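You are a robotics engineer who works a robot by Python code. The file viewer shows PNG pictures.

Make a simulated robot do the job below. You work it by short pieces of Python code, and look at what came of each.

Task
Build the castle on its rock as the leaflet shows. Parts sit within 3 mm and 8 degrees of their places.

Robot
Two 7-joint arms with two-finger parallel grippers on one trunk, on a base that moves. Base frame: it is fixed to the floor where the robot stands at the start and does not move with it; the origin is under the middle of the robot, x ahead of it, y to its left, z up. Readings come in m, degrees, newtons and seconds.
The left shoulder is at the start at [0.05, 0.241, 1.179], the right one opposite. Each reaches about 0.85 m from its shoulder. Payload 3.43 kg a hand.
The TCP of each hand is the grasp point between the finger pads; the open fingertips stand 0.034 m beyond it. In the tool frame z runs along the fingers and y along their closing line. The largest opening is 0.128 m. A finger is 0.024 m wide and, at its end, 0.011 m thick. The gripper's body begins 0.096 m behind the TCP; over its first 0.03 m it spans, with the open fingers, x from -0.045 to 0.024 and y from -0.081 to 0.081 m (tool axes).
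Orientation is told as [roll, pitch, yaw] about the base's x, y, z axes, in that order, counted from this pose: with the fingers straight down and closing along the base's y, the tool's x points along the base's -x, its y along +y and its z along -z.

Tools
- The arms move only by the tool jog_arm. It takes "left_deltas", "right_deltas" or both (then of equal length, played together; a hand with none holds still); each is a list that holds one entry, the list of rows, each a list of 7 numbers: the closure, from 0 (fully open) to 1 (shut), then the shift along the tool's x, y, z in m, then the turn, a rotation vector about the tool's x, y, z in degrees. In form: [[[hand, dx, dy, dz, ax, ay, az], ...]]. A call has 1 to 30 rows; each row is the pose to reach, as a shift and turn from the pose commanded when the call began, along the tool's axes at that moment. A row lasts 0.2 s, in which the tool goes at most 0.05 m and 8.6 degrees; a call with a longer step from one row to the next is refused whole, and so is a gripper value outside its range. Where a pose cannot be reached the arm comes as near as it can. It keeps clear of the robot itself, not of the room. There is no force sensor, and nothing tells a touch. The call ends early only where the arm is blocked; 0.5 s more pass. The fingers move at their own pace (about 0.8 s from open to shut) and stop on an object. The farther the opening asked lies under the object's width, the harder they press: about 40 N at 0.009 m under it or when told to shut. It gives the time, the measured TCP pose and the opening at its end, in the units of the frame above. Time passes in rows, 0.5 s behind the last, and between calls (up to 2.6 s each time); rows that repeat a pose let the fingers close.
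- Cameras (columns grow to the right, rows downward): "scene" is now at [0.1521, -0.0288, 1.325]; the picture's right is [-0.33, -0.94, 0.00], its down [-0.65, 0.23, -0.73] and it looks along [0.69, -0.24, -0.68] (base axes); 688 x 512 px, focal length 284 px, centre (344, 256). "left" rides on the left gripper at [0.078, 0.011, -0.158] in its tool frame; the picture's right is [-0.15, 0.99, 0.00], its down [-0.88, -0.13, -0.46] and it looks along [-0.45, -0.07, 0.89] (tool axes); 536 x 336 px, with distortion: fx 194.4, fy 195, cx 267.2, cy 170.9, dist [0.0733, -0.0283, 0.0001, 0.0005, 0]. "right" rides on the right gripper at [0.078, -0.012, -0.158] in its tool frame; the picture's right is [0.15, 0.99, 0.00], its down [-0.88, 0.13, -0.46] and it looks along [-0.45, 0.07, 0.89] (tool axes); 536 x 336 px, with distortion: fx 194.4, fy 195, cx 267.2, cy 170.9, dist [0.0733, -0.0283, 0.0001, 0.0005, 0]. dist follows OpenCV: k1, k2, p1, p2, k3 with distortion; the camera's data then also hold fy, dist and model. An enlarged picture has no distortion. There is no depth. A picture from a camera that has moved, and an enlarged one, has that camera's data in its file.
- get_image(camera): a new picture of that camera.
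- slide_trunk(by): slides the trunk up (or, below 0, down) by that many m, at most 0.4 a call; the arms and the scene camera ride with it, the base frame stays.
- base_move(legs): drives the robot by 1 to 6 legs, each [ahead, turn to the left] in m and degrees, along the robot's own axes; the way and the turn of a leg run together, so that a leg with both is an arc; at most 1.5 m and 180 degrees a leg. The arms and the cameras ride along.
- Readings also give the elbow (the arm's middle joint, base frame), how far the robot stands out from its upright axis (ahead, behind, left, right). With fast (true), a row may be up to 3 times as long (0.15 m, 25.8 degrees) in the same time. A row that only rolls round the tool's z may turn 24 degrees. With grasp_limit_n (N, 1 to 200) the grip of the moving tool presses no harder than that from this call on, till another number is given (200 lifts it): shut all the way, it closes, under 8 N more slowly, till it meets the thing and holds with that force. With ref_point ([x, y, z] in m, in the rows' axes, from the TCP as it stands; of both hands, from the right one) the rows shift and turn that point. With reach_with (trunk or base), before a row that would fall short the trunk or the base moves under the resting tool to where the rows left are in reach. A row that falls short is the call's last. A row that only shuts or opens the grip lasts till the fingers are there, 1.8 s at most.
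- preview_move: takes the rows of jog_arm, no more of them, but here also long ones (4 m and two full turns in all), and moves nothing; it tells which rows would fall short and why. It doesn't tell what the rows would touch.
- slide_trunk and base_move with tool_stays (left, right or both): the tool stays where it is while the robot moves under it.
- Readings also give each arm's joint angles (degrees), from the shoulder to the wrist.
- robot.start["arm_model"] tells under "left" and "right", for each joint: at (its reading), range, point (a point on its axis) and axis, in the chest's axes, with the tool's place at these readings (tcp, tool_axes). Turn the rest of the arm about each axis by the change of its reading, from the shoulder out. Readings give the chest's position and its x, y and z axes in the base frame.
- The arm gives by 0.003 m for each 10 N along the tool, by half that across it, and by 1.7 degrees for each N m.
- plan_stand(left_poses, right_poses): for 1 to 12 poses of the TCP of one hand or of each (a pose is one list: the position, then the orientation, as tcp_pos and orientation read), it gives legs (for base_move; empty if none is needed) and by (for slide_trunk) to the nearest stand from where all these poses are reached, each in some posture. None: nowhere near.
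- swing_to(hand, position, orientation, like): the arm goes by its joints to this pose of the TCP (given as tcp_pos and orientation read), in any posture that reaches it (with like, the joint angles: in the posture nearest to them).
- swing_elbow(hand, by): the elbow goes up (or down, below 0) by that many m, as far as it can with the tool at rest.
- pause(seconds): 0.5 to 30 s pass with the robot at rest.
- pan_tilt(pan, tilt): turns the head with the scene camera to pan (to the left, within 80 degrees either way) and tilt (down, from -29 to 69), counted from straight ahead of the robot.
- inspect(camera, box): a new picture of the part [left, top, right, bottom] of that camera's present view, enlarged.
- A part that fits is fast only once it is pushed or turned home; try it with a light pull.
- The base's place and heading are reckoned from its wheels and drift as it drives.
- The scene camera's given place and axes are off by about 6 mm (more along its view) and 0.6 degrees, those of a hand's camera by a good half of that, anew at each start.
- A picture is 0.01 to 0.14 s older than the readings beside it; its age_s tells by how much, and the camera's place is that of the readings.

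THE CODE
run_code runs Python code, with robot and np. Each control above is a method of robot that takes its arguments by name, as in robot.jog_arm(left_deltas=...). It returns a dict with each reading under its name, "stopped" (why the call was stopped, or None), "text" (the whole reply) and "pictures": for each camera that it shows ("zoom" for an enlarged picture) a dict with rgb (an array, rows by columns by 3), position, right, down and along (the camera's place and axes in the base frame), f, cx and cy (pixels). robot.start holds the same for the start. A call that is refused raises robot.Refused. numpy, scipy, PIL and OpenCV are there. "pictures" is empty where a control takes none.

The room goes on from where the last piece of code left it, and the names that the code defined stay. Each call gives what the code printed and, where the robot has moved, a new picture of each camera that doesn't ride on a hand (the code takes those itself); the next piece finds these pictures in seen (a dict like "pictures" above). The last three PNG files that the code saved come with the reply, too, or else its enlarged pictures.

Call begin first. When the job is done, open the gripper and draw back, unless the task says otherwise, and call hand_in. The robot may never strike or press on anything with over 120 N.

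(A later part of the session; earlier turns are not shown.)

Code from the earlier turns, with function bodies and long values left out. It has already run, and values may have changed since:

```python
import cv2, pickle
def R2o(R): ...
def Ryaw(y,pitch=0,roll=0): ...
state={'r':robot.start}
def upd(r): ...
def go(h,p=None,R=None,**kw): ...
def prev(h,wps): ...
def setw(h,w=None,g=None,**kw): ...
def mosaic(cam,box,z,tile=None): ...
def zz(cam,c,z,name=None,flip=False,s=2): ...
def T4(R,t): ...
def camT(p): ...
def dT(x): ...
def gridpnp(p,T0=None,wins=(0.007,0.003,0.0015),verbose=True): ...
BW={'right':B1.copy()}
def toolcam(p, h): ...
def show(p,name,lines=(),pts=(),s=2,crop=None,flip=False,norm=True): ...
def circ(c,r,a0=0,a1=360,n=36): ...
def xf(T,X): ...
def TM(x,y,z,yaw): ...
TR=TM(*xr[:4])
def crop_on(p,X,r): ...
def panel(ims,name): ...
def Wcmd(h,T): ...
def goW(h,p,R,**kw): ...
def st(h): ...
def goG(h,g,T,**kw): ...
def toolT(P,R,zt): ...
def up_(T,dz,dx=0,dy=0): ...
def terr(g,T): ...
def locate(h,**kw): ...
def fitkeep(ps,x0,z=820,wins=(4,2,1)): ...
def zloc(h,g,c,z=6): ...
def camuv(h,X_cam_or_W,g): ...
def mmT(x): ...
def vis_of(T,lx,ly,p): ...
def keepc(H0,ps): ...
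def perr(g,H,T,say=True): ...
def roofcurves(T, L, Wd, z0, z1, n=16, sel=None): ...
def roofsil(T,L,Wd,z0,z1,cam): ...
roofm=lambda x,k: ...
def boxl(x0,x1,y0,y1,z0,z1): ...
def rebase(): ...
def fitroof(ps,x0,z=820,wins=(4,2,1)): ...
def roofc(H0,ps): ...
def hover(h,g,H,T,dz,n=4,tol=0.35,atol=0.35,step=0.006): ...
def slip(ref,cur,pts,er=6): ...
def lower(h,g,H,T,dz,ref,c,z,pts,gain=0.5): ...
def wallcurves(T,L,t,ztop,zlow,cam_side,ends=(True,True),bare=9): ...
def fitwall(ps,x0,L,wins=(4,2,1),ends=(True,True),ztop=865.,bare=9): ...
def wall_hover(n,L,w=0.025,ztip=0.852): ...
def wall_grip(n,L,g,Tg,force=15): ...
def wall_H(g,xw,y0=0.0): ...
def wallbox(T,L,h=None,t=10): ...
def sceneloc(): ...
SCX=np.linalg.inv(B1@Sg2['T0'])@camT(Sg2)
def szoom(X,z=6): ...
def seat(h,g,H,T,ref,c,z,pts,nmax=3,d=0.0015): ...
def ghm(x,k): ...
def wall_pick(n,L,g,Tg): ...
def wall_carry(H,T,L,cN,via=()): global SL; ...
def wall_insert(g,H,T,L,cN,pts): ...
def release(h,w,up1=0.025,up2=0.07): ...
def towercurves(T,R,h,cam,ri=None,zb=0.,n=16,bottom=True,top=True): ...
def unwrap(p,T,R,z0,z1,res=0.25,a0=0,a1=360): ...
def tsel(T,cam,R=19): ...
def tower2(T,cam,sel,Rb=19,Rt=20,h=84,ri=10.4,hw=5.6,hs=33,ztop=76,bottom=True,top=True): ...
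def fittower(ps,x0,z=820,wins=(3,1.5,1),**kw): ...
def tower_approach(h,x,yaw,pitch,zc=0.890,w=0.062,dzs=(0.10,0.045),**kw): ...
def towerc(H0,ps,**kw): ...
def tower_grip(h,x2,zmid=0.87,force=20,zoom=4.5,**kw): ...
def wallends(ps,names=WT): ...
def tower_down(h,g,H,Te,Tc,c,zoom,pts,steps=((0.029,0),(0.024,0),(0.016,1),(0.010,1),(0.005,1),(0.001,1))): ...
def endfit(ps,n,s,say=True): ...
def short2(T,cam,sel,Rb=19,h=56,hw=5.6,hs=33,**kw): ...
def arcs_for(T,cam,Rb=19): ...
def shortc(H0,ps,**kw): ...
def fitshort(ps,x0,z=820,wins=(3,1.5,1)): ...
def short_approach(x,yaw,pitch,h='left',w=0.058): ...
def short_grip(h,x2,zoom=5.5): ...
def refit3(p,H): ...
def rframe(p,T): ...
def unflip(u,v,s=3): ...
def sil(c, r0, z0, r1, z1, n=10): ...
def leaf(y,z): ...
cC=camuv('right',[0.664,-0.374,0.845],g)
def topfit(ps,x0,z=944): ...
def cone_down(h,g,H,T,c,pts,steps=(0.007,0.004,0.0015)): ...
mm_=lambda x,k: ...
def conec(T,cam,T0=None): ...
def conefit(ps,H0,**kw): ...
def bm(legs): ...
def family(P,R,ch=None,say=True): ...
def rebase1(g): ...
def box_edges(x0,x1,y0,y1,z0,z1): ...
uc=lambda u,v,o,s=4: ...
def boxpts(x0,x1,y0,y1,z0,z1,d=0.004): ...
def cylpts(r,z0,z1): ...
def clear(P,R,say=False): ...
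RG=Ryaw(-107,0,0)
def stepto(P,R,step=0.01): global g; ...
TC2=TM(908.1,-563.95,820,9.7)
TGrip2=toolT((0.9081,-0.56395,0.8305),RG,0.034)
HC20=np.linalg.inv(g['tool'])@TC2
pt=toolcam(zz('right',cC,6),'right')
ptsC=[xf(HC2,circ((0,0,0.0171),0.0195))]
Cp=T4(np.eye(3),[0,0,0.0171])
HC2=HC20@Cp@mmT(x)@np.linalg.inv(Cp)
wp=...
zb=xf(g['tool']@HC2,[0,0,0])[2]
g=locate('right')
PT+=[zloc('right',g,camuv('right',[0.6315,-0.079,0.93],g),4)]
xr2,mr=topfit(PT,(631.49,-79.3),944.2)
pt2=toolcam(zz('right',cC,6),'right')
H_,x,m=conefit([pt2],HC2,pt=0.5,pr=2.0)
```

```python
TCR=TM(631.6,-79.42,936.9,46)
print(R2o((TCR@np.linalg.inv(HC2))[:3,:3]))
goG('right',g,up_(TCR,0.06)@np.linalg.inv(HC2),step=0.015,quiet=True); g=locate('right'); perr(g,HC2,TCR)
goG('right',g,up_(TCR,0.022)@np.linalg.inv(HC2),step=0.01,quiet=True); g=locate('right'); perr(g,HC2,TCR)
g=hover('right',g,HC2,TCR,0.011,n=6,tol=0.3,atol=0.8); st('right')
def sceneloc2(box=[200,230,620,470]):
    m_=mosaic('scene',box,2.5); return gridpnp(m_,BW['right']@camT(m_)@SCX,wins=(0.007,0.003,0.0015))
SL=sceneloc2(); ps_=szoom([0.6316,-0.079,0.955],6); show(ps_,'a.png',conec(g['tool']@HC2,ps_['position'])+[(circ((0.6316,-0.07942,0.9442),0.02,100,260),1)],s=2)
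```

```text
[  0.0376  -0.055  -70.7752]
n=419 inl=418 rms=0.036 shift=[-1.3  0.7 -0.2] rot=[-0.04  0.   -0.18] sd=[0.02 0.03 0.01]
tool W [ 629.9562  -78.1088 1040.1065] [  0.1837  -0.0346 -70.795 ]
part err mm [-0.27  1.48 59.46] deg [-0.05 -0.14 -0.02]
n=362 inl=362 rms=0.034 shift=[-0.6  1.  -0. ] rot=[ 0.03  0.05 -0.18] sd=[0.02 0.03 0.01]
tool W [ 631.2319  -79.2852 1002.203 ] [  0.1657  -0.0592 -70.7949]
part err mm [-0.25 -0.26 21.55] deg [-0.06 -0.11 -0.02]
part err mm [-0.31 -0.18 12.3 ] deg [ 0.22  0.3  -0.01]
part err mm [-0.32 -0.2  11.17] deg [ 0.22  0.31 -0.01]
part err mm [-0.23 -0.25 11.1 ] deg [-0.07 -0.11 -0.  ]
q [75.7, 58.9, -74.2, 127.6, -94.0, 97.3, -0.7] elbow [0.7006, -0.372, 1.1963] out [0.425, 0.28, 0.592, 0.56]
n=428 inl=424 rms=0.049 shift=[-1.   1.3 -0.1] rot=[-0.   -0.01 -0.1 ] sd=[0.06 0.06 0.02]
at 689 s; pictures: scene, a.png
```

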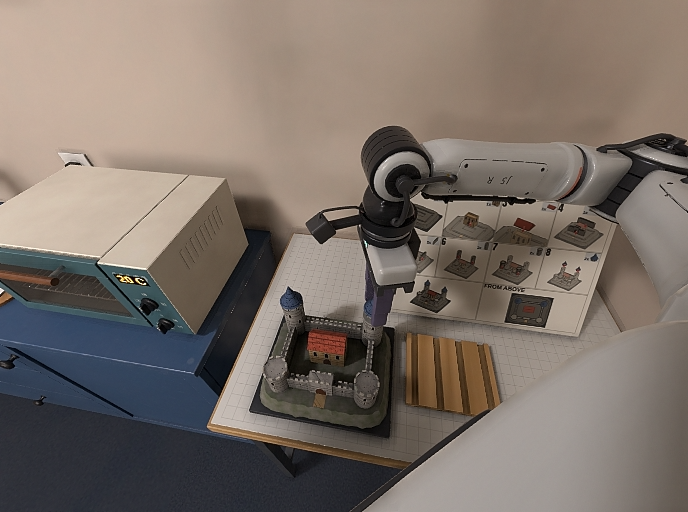

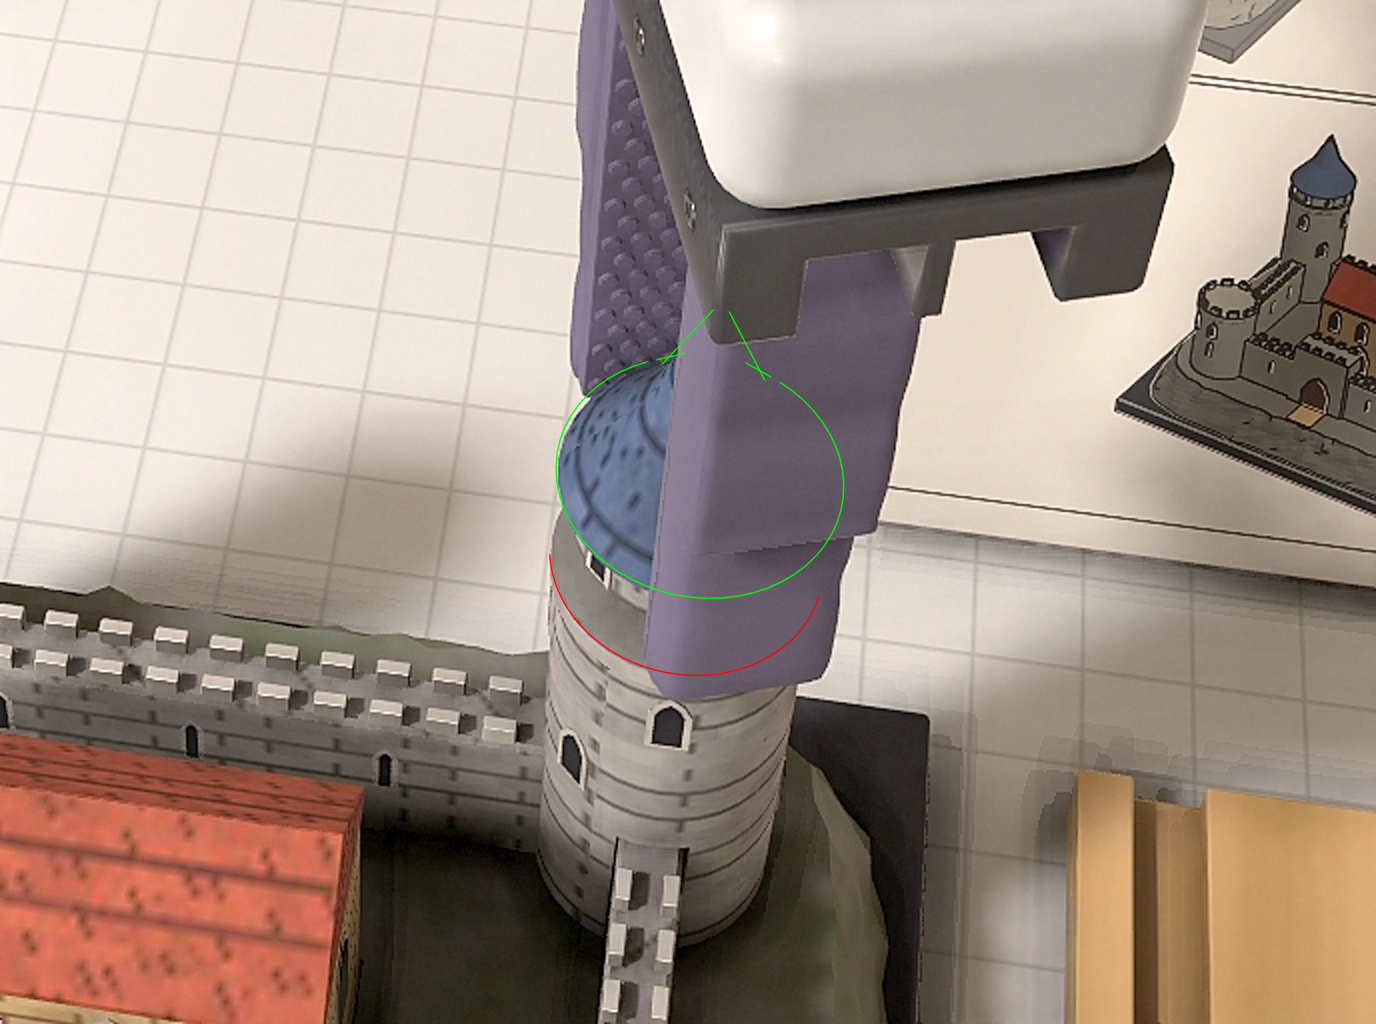

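```python
g,ok,ref=cone_down('right',g,HC2,TCR,cC,ptsC); print(ok)
if ok: g=seat('right',g,HC2,TCR,ref,cC,6,ptsC,nmax=3,d=0.0012)
ps_=szoom([0.6316,-0.079,0.955],6); show(ps_,'a.png',s=2)
```

```text
part err mm [-0.42 -0.01  6.72] deg [-0.07 -0.09 -0.01]
slip: cc 0.99 mean [0. 0.] max 0.01 mm
part err mm [0.   0.45 3.7 ] deg [-0.08 -0.09 -0.  ]
slip: cc 0.99 mean [-0. -0.] max 0.00 mm
part err mm [0.1  0.38 1.97] deg [-0.08 -0.09 -0.01]
slip: cc 0.99 mean [-0. -0.] max 0.01 mm
True
part err mm [0.07 0.39 0.83] deg [-0.08 -0.1  -0.  ]
slip: cc 0.99 mean [-0.  0.] max 0.01 mm
part err mm [0.71 0.08 0.56] deg [-0.03 -0.04 -0.01]
slip: cc 0.99 mean [-0.01 -0.01] max 0.02 mm
at 695 s; pictures: scene, a.png
```

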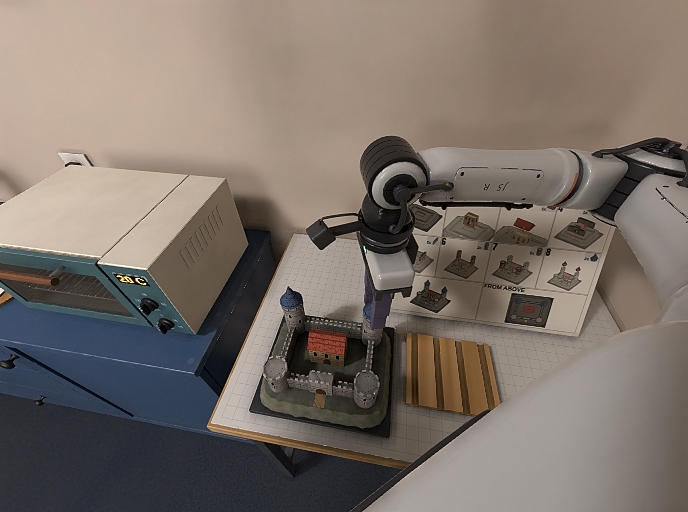

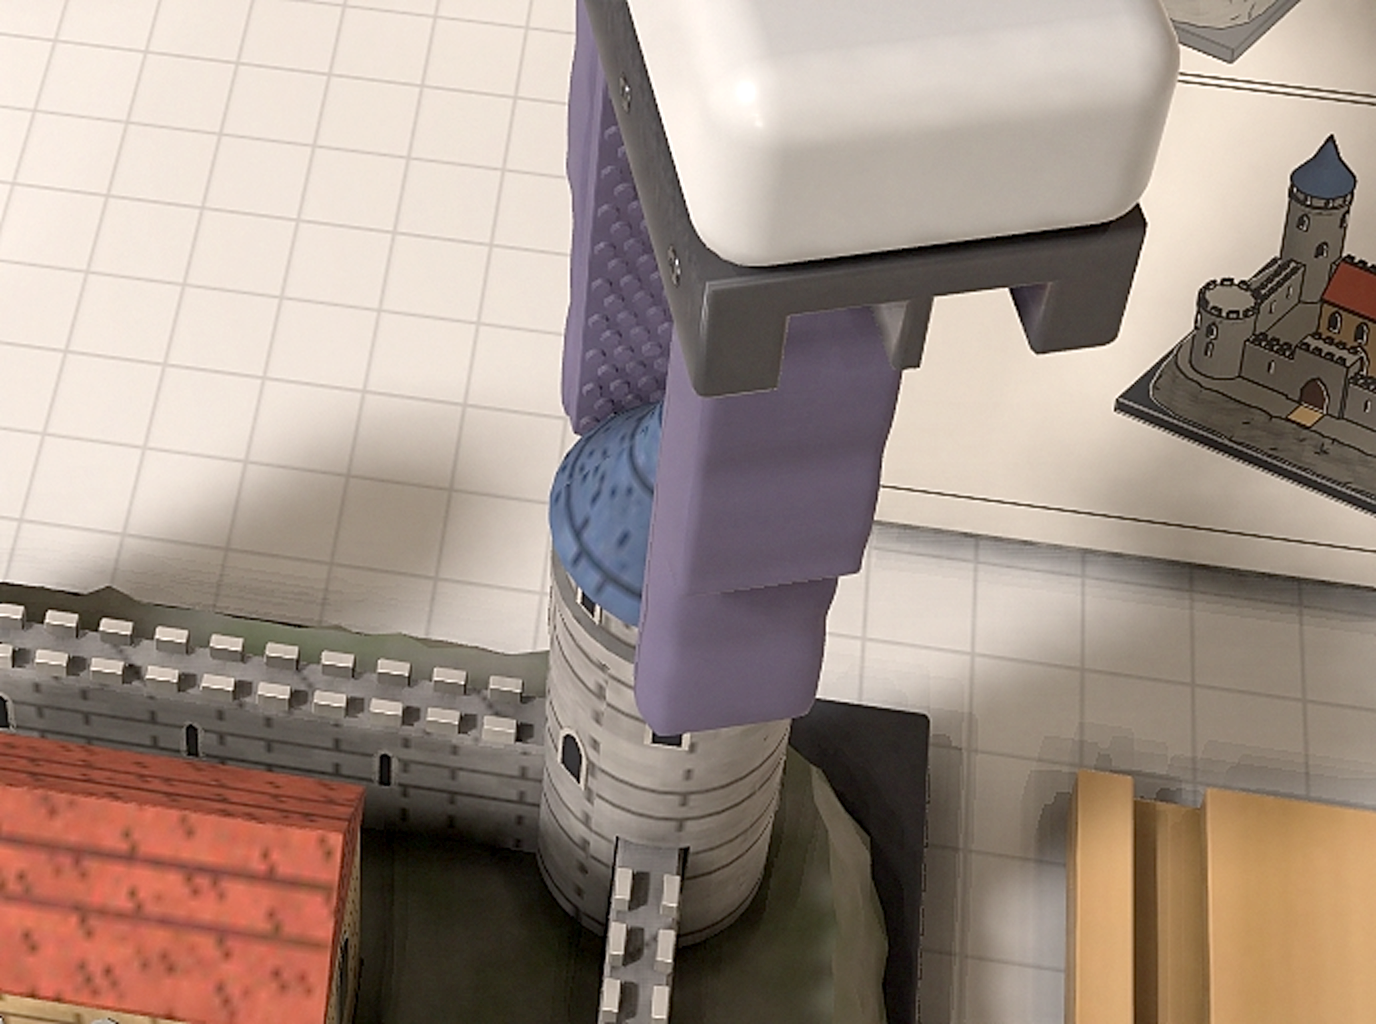

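```python
g=seat('right',g,HC2,TCR,ref,cC,6,ptsC,nmax=1,d=0.001)
release('right',0.058,0.03,0.075)
g=locate('right')
F1=[zloc('right',g,camuv('right',[0.6316,-0.079,0.96],g),5),zloc('right',g,camuv('right',[0.629,0.07,0.96],g),4)]
goW('right',(0.66,-0.19,1.09),Ryaw(-70,-5),step=0.025); st('right')
g=locate('right'); SL=sceneloc2()
for k,(c,yw) in enumerate([((631.6,-79.42),46),((629.33,70.41),1)]):
    ps=[F1[k],szoom([c[0]/1000,c[1]/1000,0.955],6)]
    T_,x,m=conefit(ps,TM(c[0],c[1],937.2,yw),pt=3,pr=3,wins=(3,1.5,1)); print(np.round(T_[:3,3]*1000,2))
    a=unwrap(ps[1],TM(T_[0,3]*1000,T_[1,3]*1000,T_[2,3]*1000,1),17.9,-20,17,res=0.25,a0=110,a1=270)
    panel([show(p,None,m(x,i),s=2,crop=crop_on(p,[c[0]/1000,c[1]/1000,0.96],150)) for i,p in enumerate(ps)]+[cv2.resize(a,None,fx=2,fy=2)],'ab'[k]+'.png')
```

```text
part err mm [0.71 0.09 0.55] deg [-0.05 -0.07 -0.03]
slip: cc 0.99 mean [-0.   -0.01] max 0.02 mm
right t=696.9 pos=[ 0.6311 -0.0822  0.9823] ori=[0.1, -0.1, -71.1] w=0.0584 err_mm=[-0.8 -1.2  1.2] aerr=[0.3 0.2 0. ] stop=None
right t=699.6 pos=[ 0.6288 -0.0814  1.0875] ori=[0.1, 0.0, -71.1] w=0.0584 err_mm=[-3.1 -0.4  1.4] aerr=[0.4 0.2 0. ] stop=None
n=463 inl=463 rms=0.030 shift=[-1.   0.2  0.1] rot=[-0.03 -0.02 -0.11] sd=[0.02 0.03 0.01]
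tool W [ 630.2625  -79.4483 1085.5235] [  0.1084  -0.0318 -70.8261]
right t=701.5 pos=[ 0.6556 -0.1935  1.0929] ori=[0.1, -4.6, -70.5] w=0.0584 err_mm=[-1.4 -1.5  0.7] aerr=[ 0.4  0.  -0.1] stop=None
q [89.2, 78.1, -67.1, 132.0, -76.0, 110.8, -13.0] elbow [0.6644, -0.4649, 1.2369] out [0.375, 0.28, 0.592, 0.606]
n=455 inl=455 rms=0.034 shift=[-1.7  0.1  0.3] rot=[-0.1  -0.05 -0.07] sd=[0.03 0.03 0.01]
tool W [ 656.77   -191.6398 1091.1824] [ -0.3888  -4.8101 -70.1912]
n=483 inl=477 rms=0.043 shift=[-1.   1.3 -0.2] rot=[-0.   -0.01 -0.09] sd=[0.05 0.05 0.02]
n 140 of 156 inl 123 med 0.16 x [ 0.23 -0.75 -1.   -0.07 -0.03  0.12] sd [0.03 0.03 0.06 0.07 0.06 2.21]
[632.32 -79.78 936.2 ]
n 134 of 156 inl 123 med 0.13 x [ 0.2   0.32 -1.34 -0.01 -0.04 -0.42] sd [0.05 0.03 0.08 0.06 0.08 2.67]
[629.53  70.73 935.86]
at 702 s; pictures: scene, a.png, b.png
```

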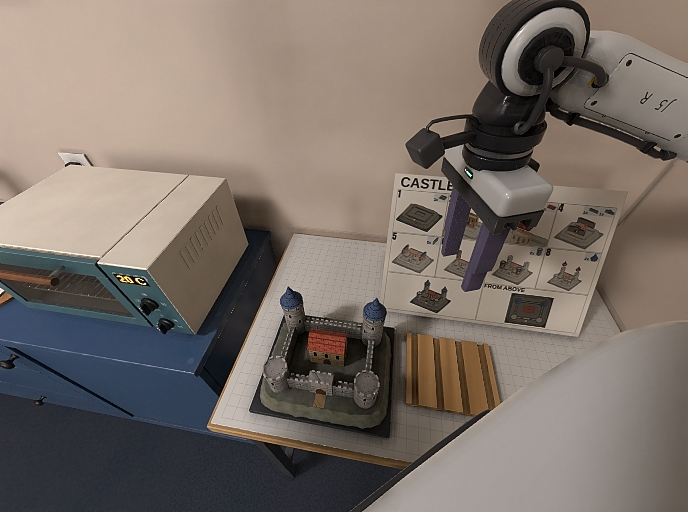

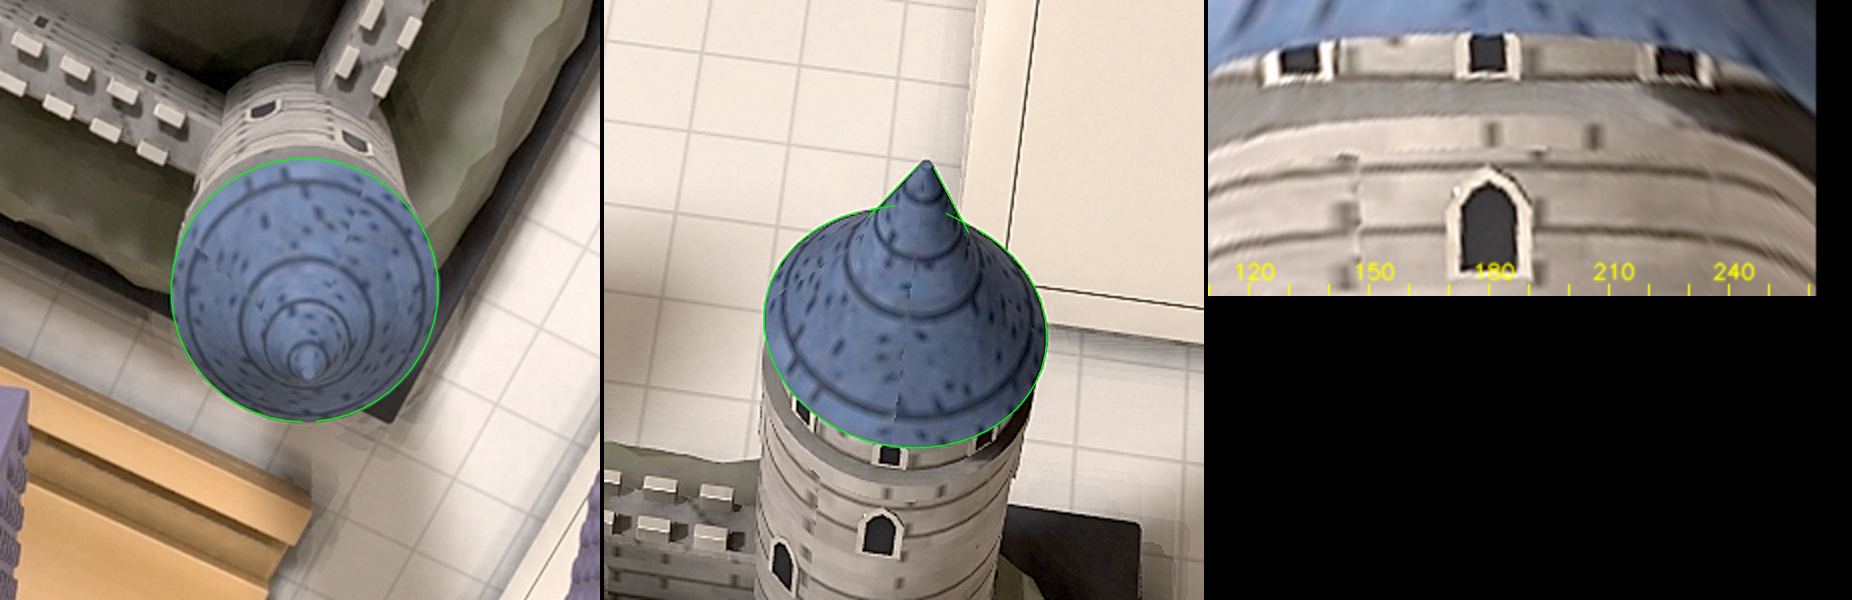

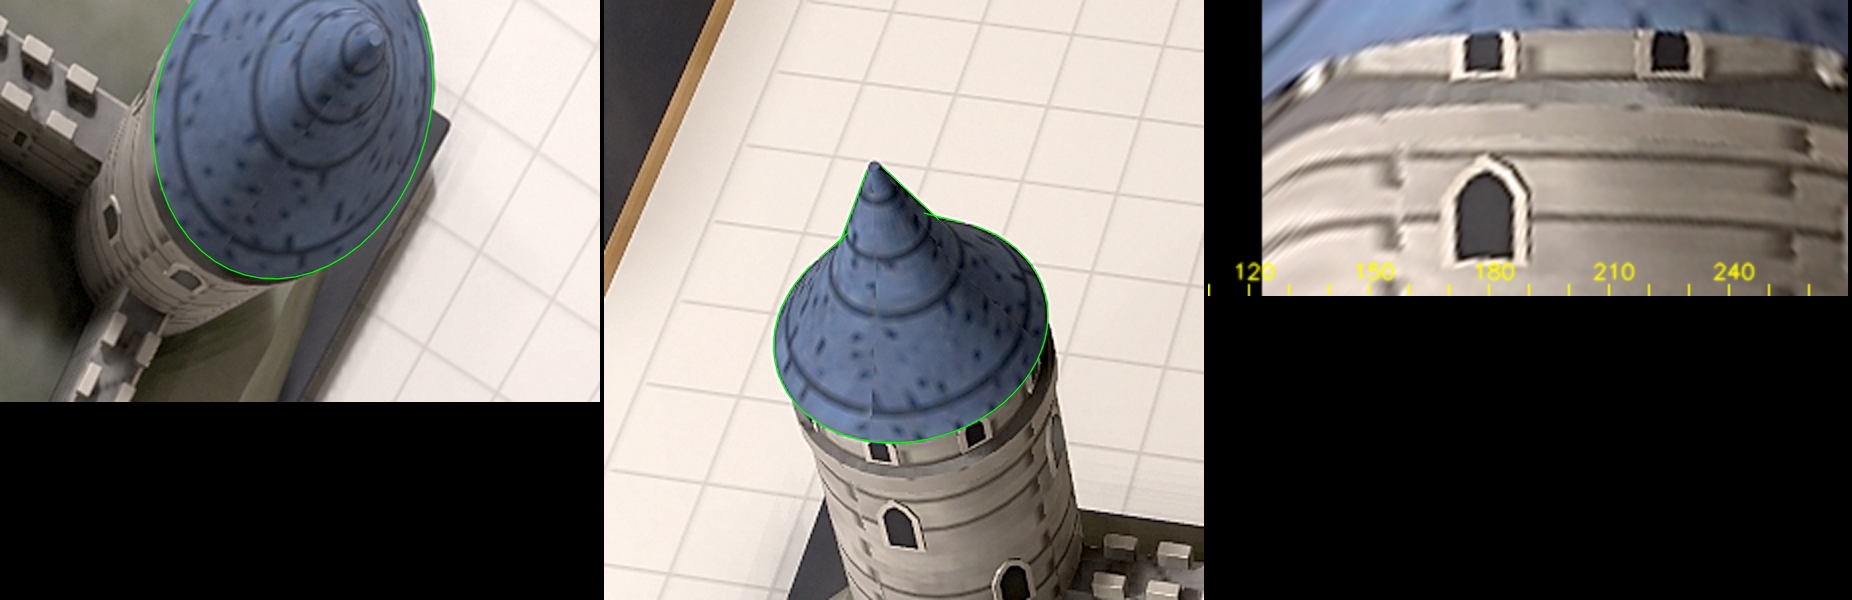

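```python
pS=szoom([0.575,-0.005,0.90],3.2); show(pS,'a.png',s=2)
goW('right',(0.68,-0.10,1.12),Ryaw(-20,0),step=0.025,quiet=True)
goW('right',(0.665,-0.0,1.13),Ryaw(0,0),step=0.025); st('right')
g=locate('right'); pTop=zloc('right',g,camuv('right',[0.578,-0.005,0.89],g),2.4)
Ls=[xf(TR,circ((sx*0.055,sy*0.075,0.056),0.020)) for sx in (-1,) for sy in (-1,1)]+[xf(TR,circ((0.055,sy*0.075,0.094),0.0204)) for sy in (-1,1)]
show(pTop,'b.png',Ls,s=3,flip=True)
pL=szoom(leaf(-0.30,0.88),3.2); show(pL,'c.png',s=2)
```

```text
right t=705.5 pos=[ 0.6605 -0.0018  1.1335] ori=[0.0, 0.3, -0.2] w=0.0584 err_mm=[-2.7  0.3  1.3] aerr=[0.  0.3 0.2] stop=None
q [104.4, 43.3, -82.9, 103.4, -75.2, 103.8, -76.4] elbow [0.7101, -0.2864, 1.2914] out [0.492, 0.28, 0.592, 0.503]
n=420 inl=419 rms=0.051 shift=[-0.2  0.6  0.1] rot=[-0.16  0.05 -0.03] sd=[0.05 0.05 0.02]
tool W [ 661.9618    0.146  1131.2063] [0.0422 0.2496 0.0545]
at 706 s; pictures: scene, a.png, b.png, c.png
```

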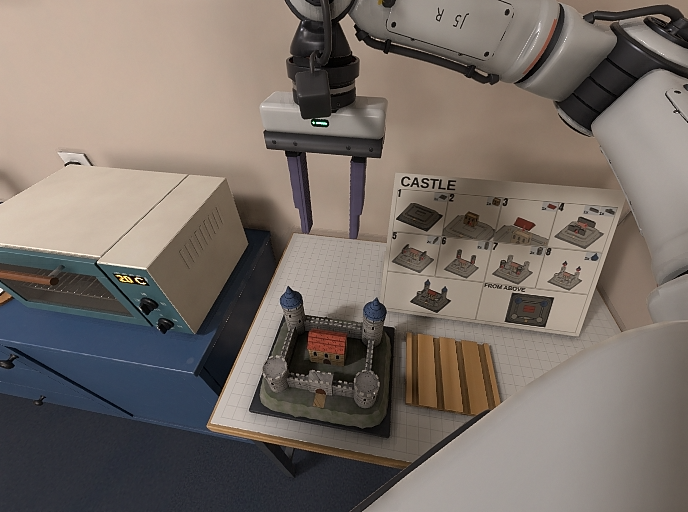

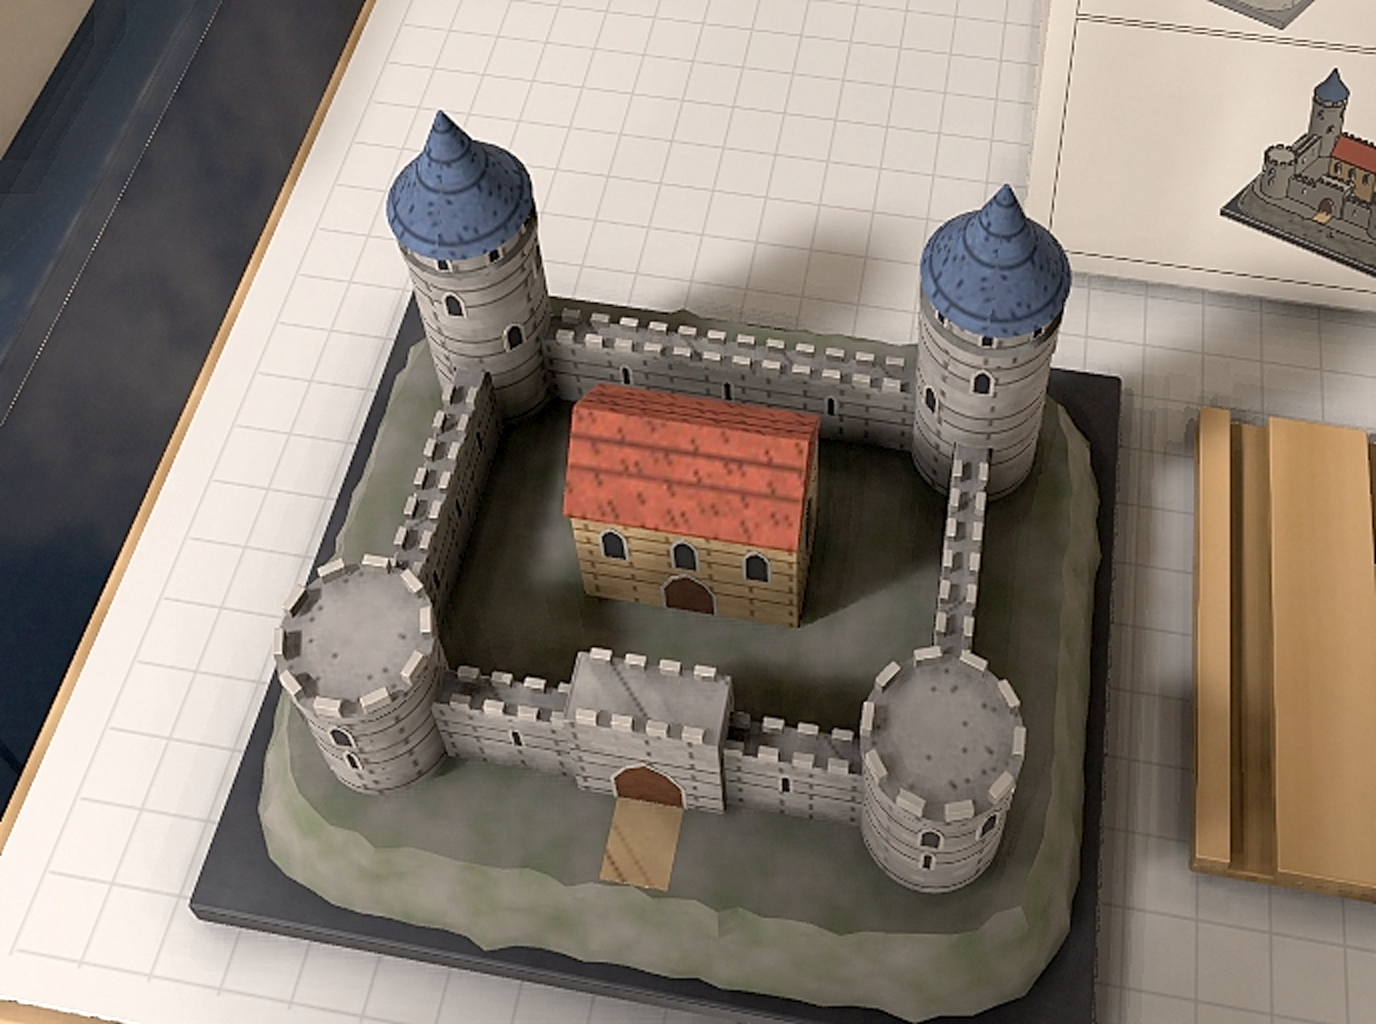

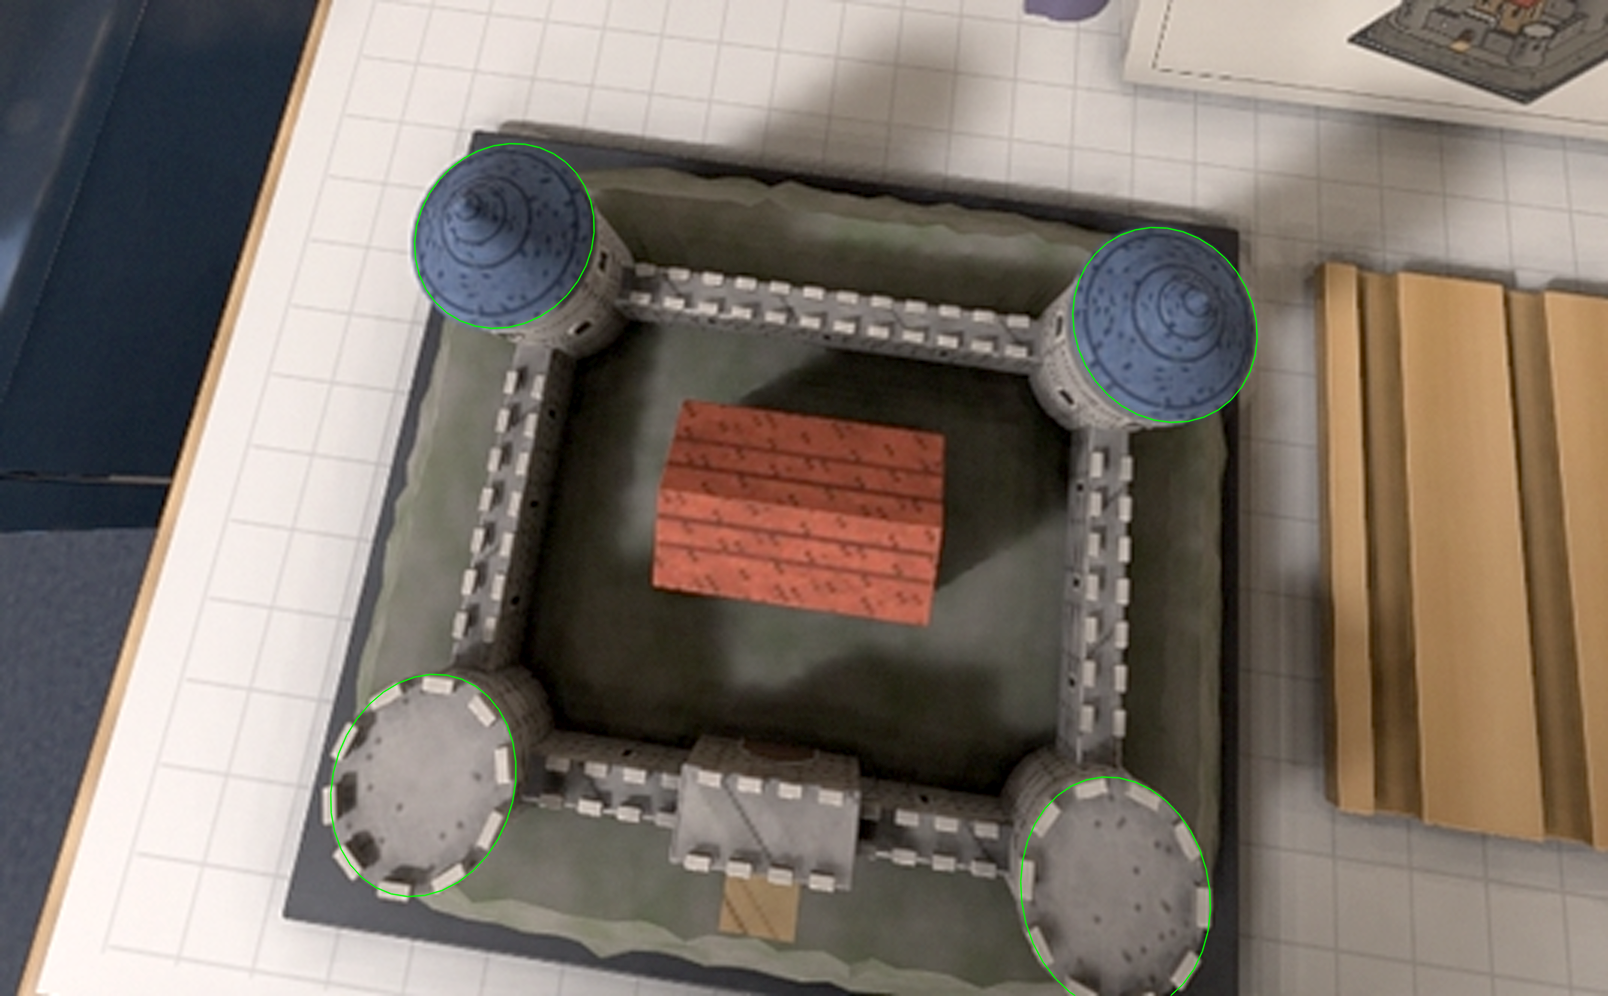

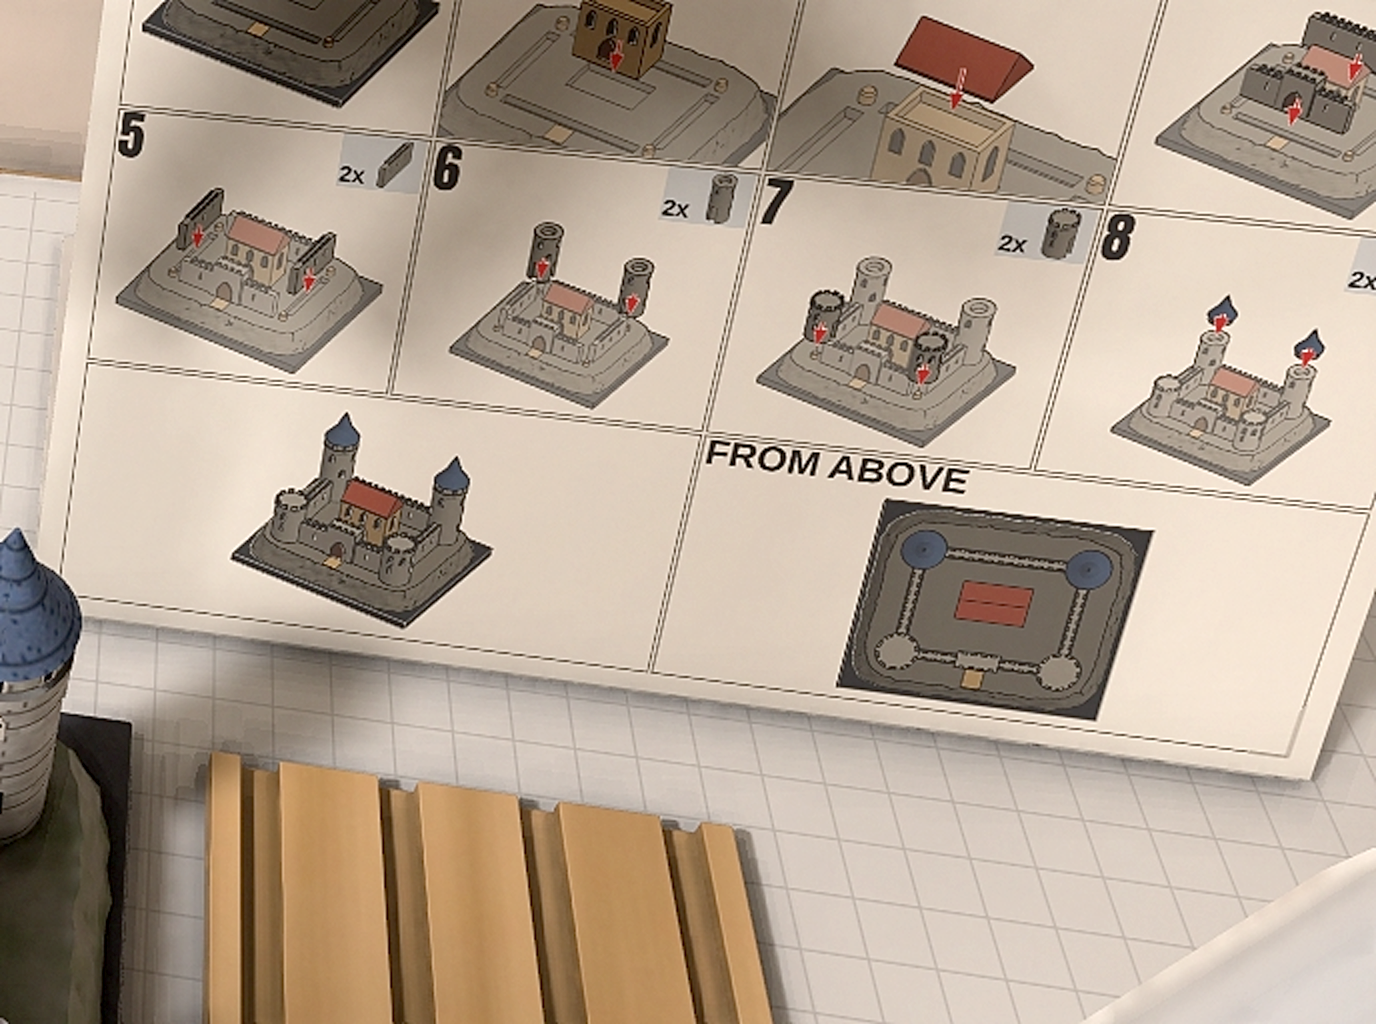

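```python
for sy,yw in ((75,271),(-75,1)):
    c=xf(TR,[-0.055,sy/1000,0])*1000
    ps=[zloc('right',g,camuv('right',[c[0]/1000,c[1]/1000,0.9],g),6),szoom([c[0]/1000,c[1]/1000,0.895],6)]
    try:
        x,m=fitshort(ps,[c[0],c[1],yw],z=860); print('off nominal',np.round(x-[c[0],c[1],yw],2))
    except Exception as ex: print(ex)
goW('right',(0.64,0.02,1.17),Ryaw(0,-3),quiet=True)
setw('right',g=0.0,grasp_limit_n=200); setw('left',g=0.0,grasp_limit_n=200)
r=bm([[-0.17,0]])
r=upd(robot.pan_tilt(pan=-25,tilt=42)); print(r['text'])
zz('scene',(345,300),3,'a.png')
```

```text
n 172 of 226 inl 117 med 0.26 x [519.81  68.59 270.74] sd [0.02 0.02 0.1 ]
off nominal [ 0.45  0.35 -0.26]
n 121 of 162 inl 96 med 0.14 x [522.68 -81.1    2.92] sd [0.02 0.02 0.1 ]
off nominal [0.71 0.64 1.92]
right t=707.9 pos=[0.6379 0.0179 1.1734] ori=[-0.1, -2.8, -0.2] w=0.1281 err_mm=[-0.5 -0.2  1.2] aerr=[-0.1  0.2  0.2] stop=None
left t=709.7 pos=[0.2542 0.2998 1.188 ] ori=[0.0, -4.9, 51.2] w=0.1281 err_mm=[1.5 0.1 1.2] aerr=[0.  0.  0.1] stop=None
[0.0809, -0.2522, 40.5] None [0.489, 0.28, 0.592, 0.473]
clock: 712.6
left_tcp_pos: [0.1238, 0.186, 1.1877]
left_orientation: [0.1, -5.0, 50.8]
left_width: 0.1281
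left_joint angles: [118.5, 71.2, -79.8, 124.5, -64.3, 112.4, -110.9]
left_elbow: [-0.1455, 0.2498, 1.293]
right_tcp_pos: [0.5084, -0.095, 1.1722]
right_orientation: [0.0, -2.8, -0.5]
right_width: 0.1281
right_joint angles: [113.6, 37.1, -87.2, 101.0, -70.6, 103.5, -72.7]
right_elbow: [0.5663, -0.3761, 1.3359]
trunk travel left (down, up): [-0.402, -0.001]
robot x, y, heading: [0.0804, -0.2525, 40.5]
stands out: [0.49, 0.28, 0.592, 0.473]
chest position: [0.0797, -0.2524, 1.2318]
chest axes: [[0.7594, 0.6506, 0.0], [-0.6506, 0.7594, 0.0], [0.0, 0.0, 1.0]]
head pan, tilt: [-24.9, 42.1]
at 713 s; pictures: scene, a.png
```

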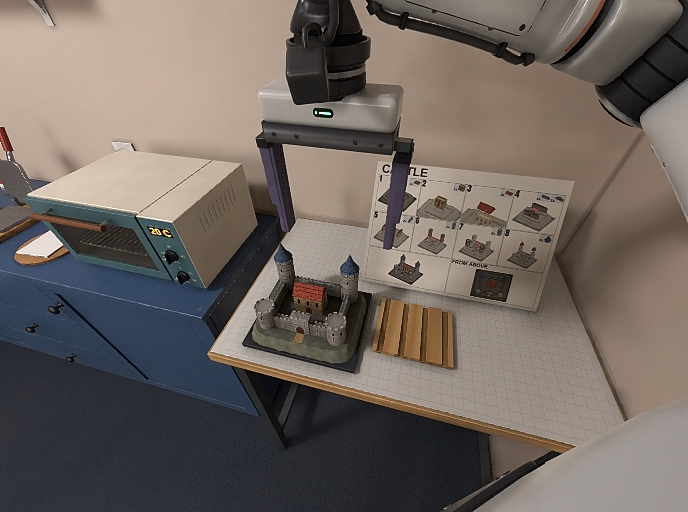

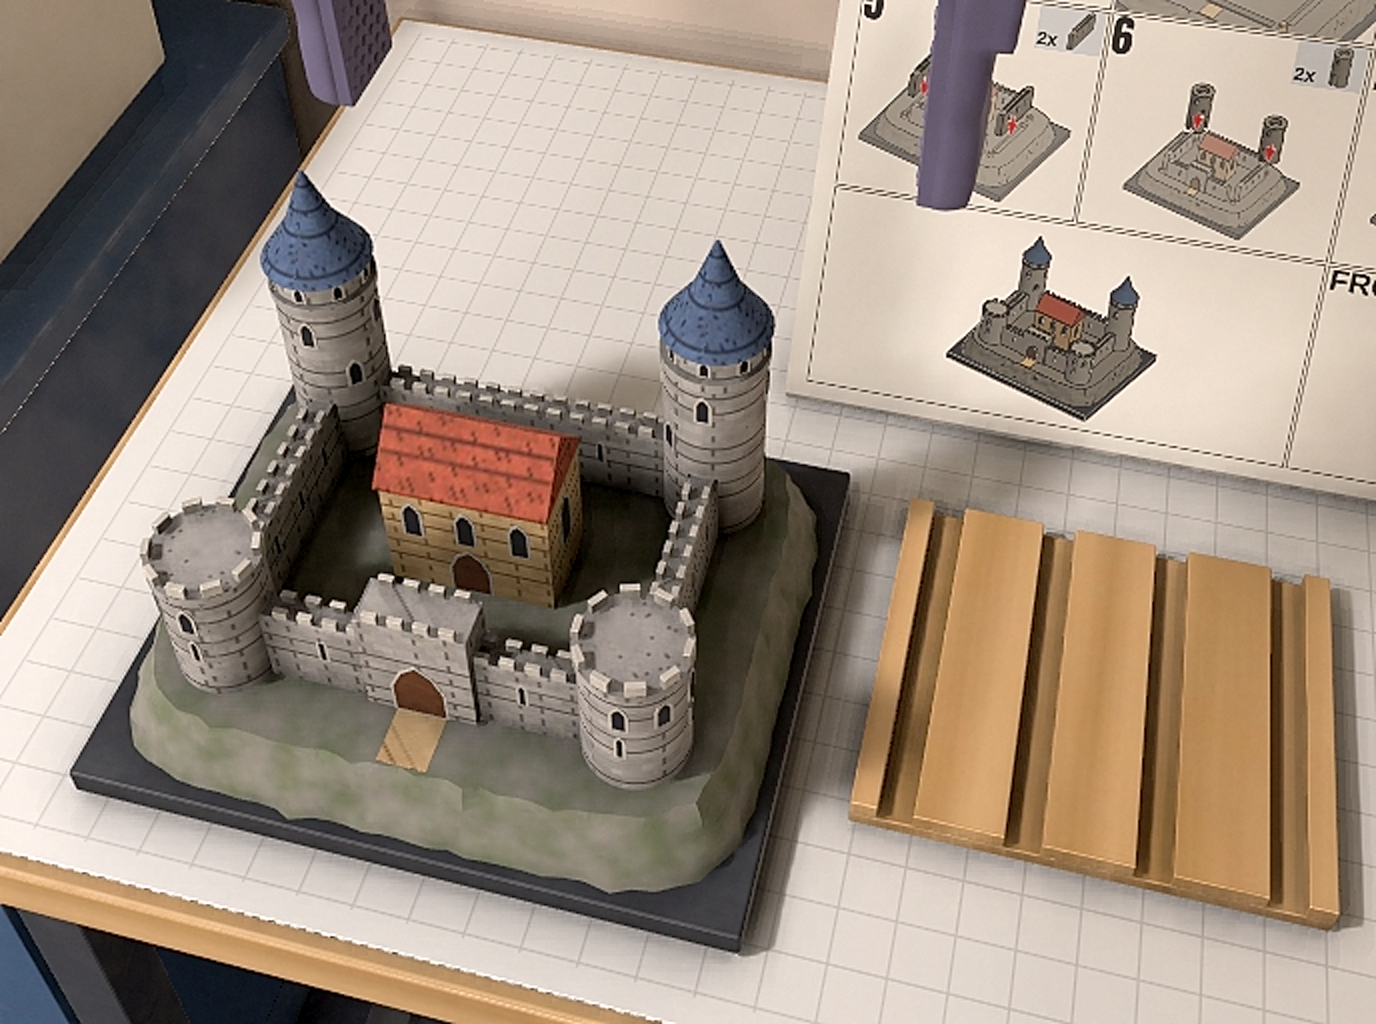

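Request:
hand_in()

```text
Handed in.
```

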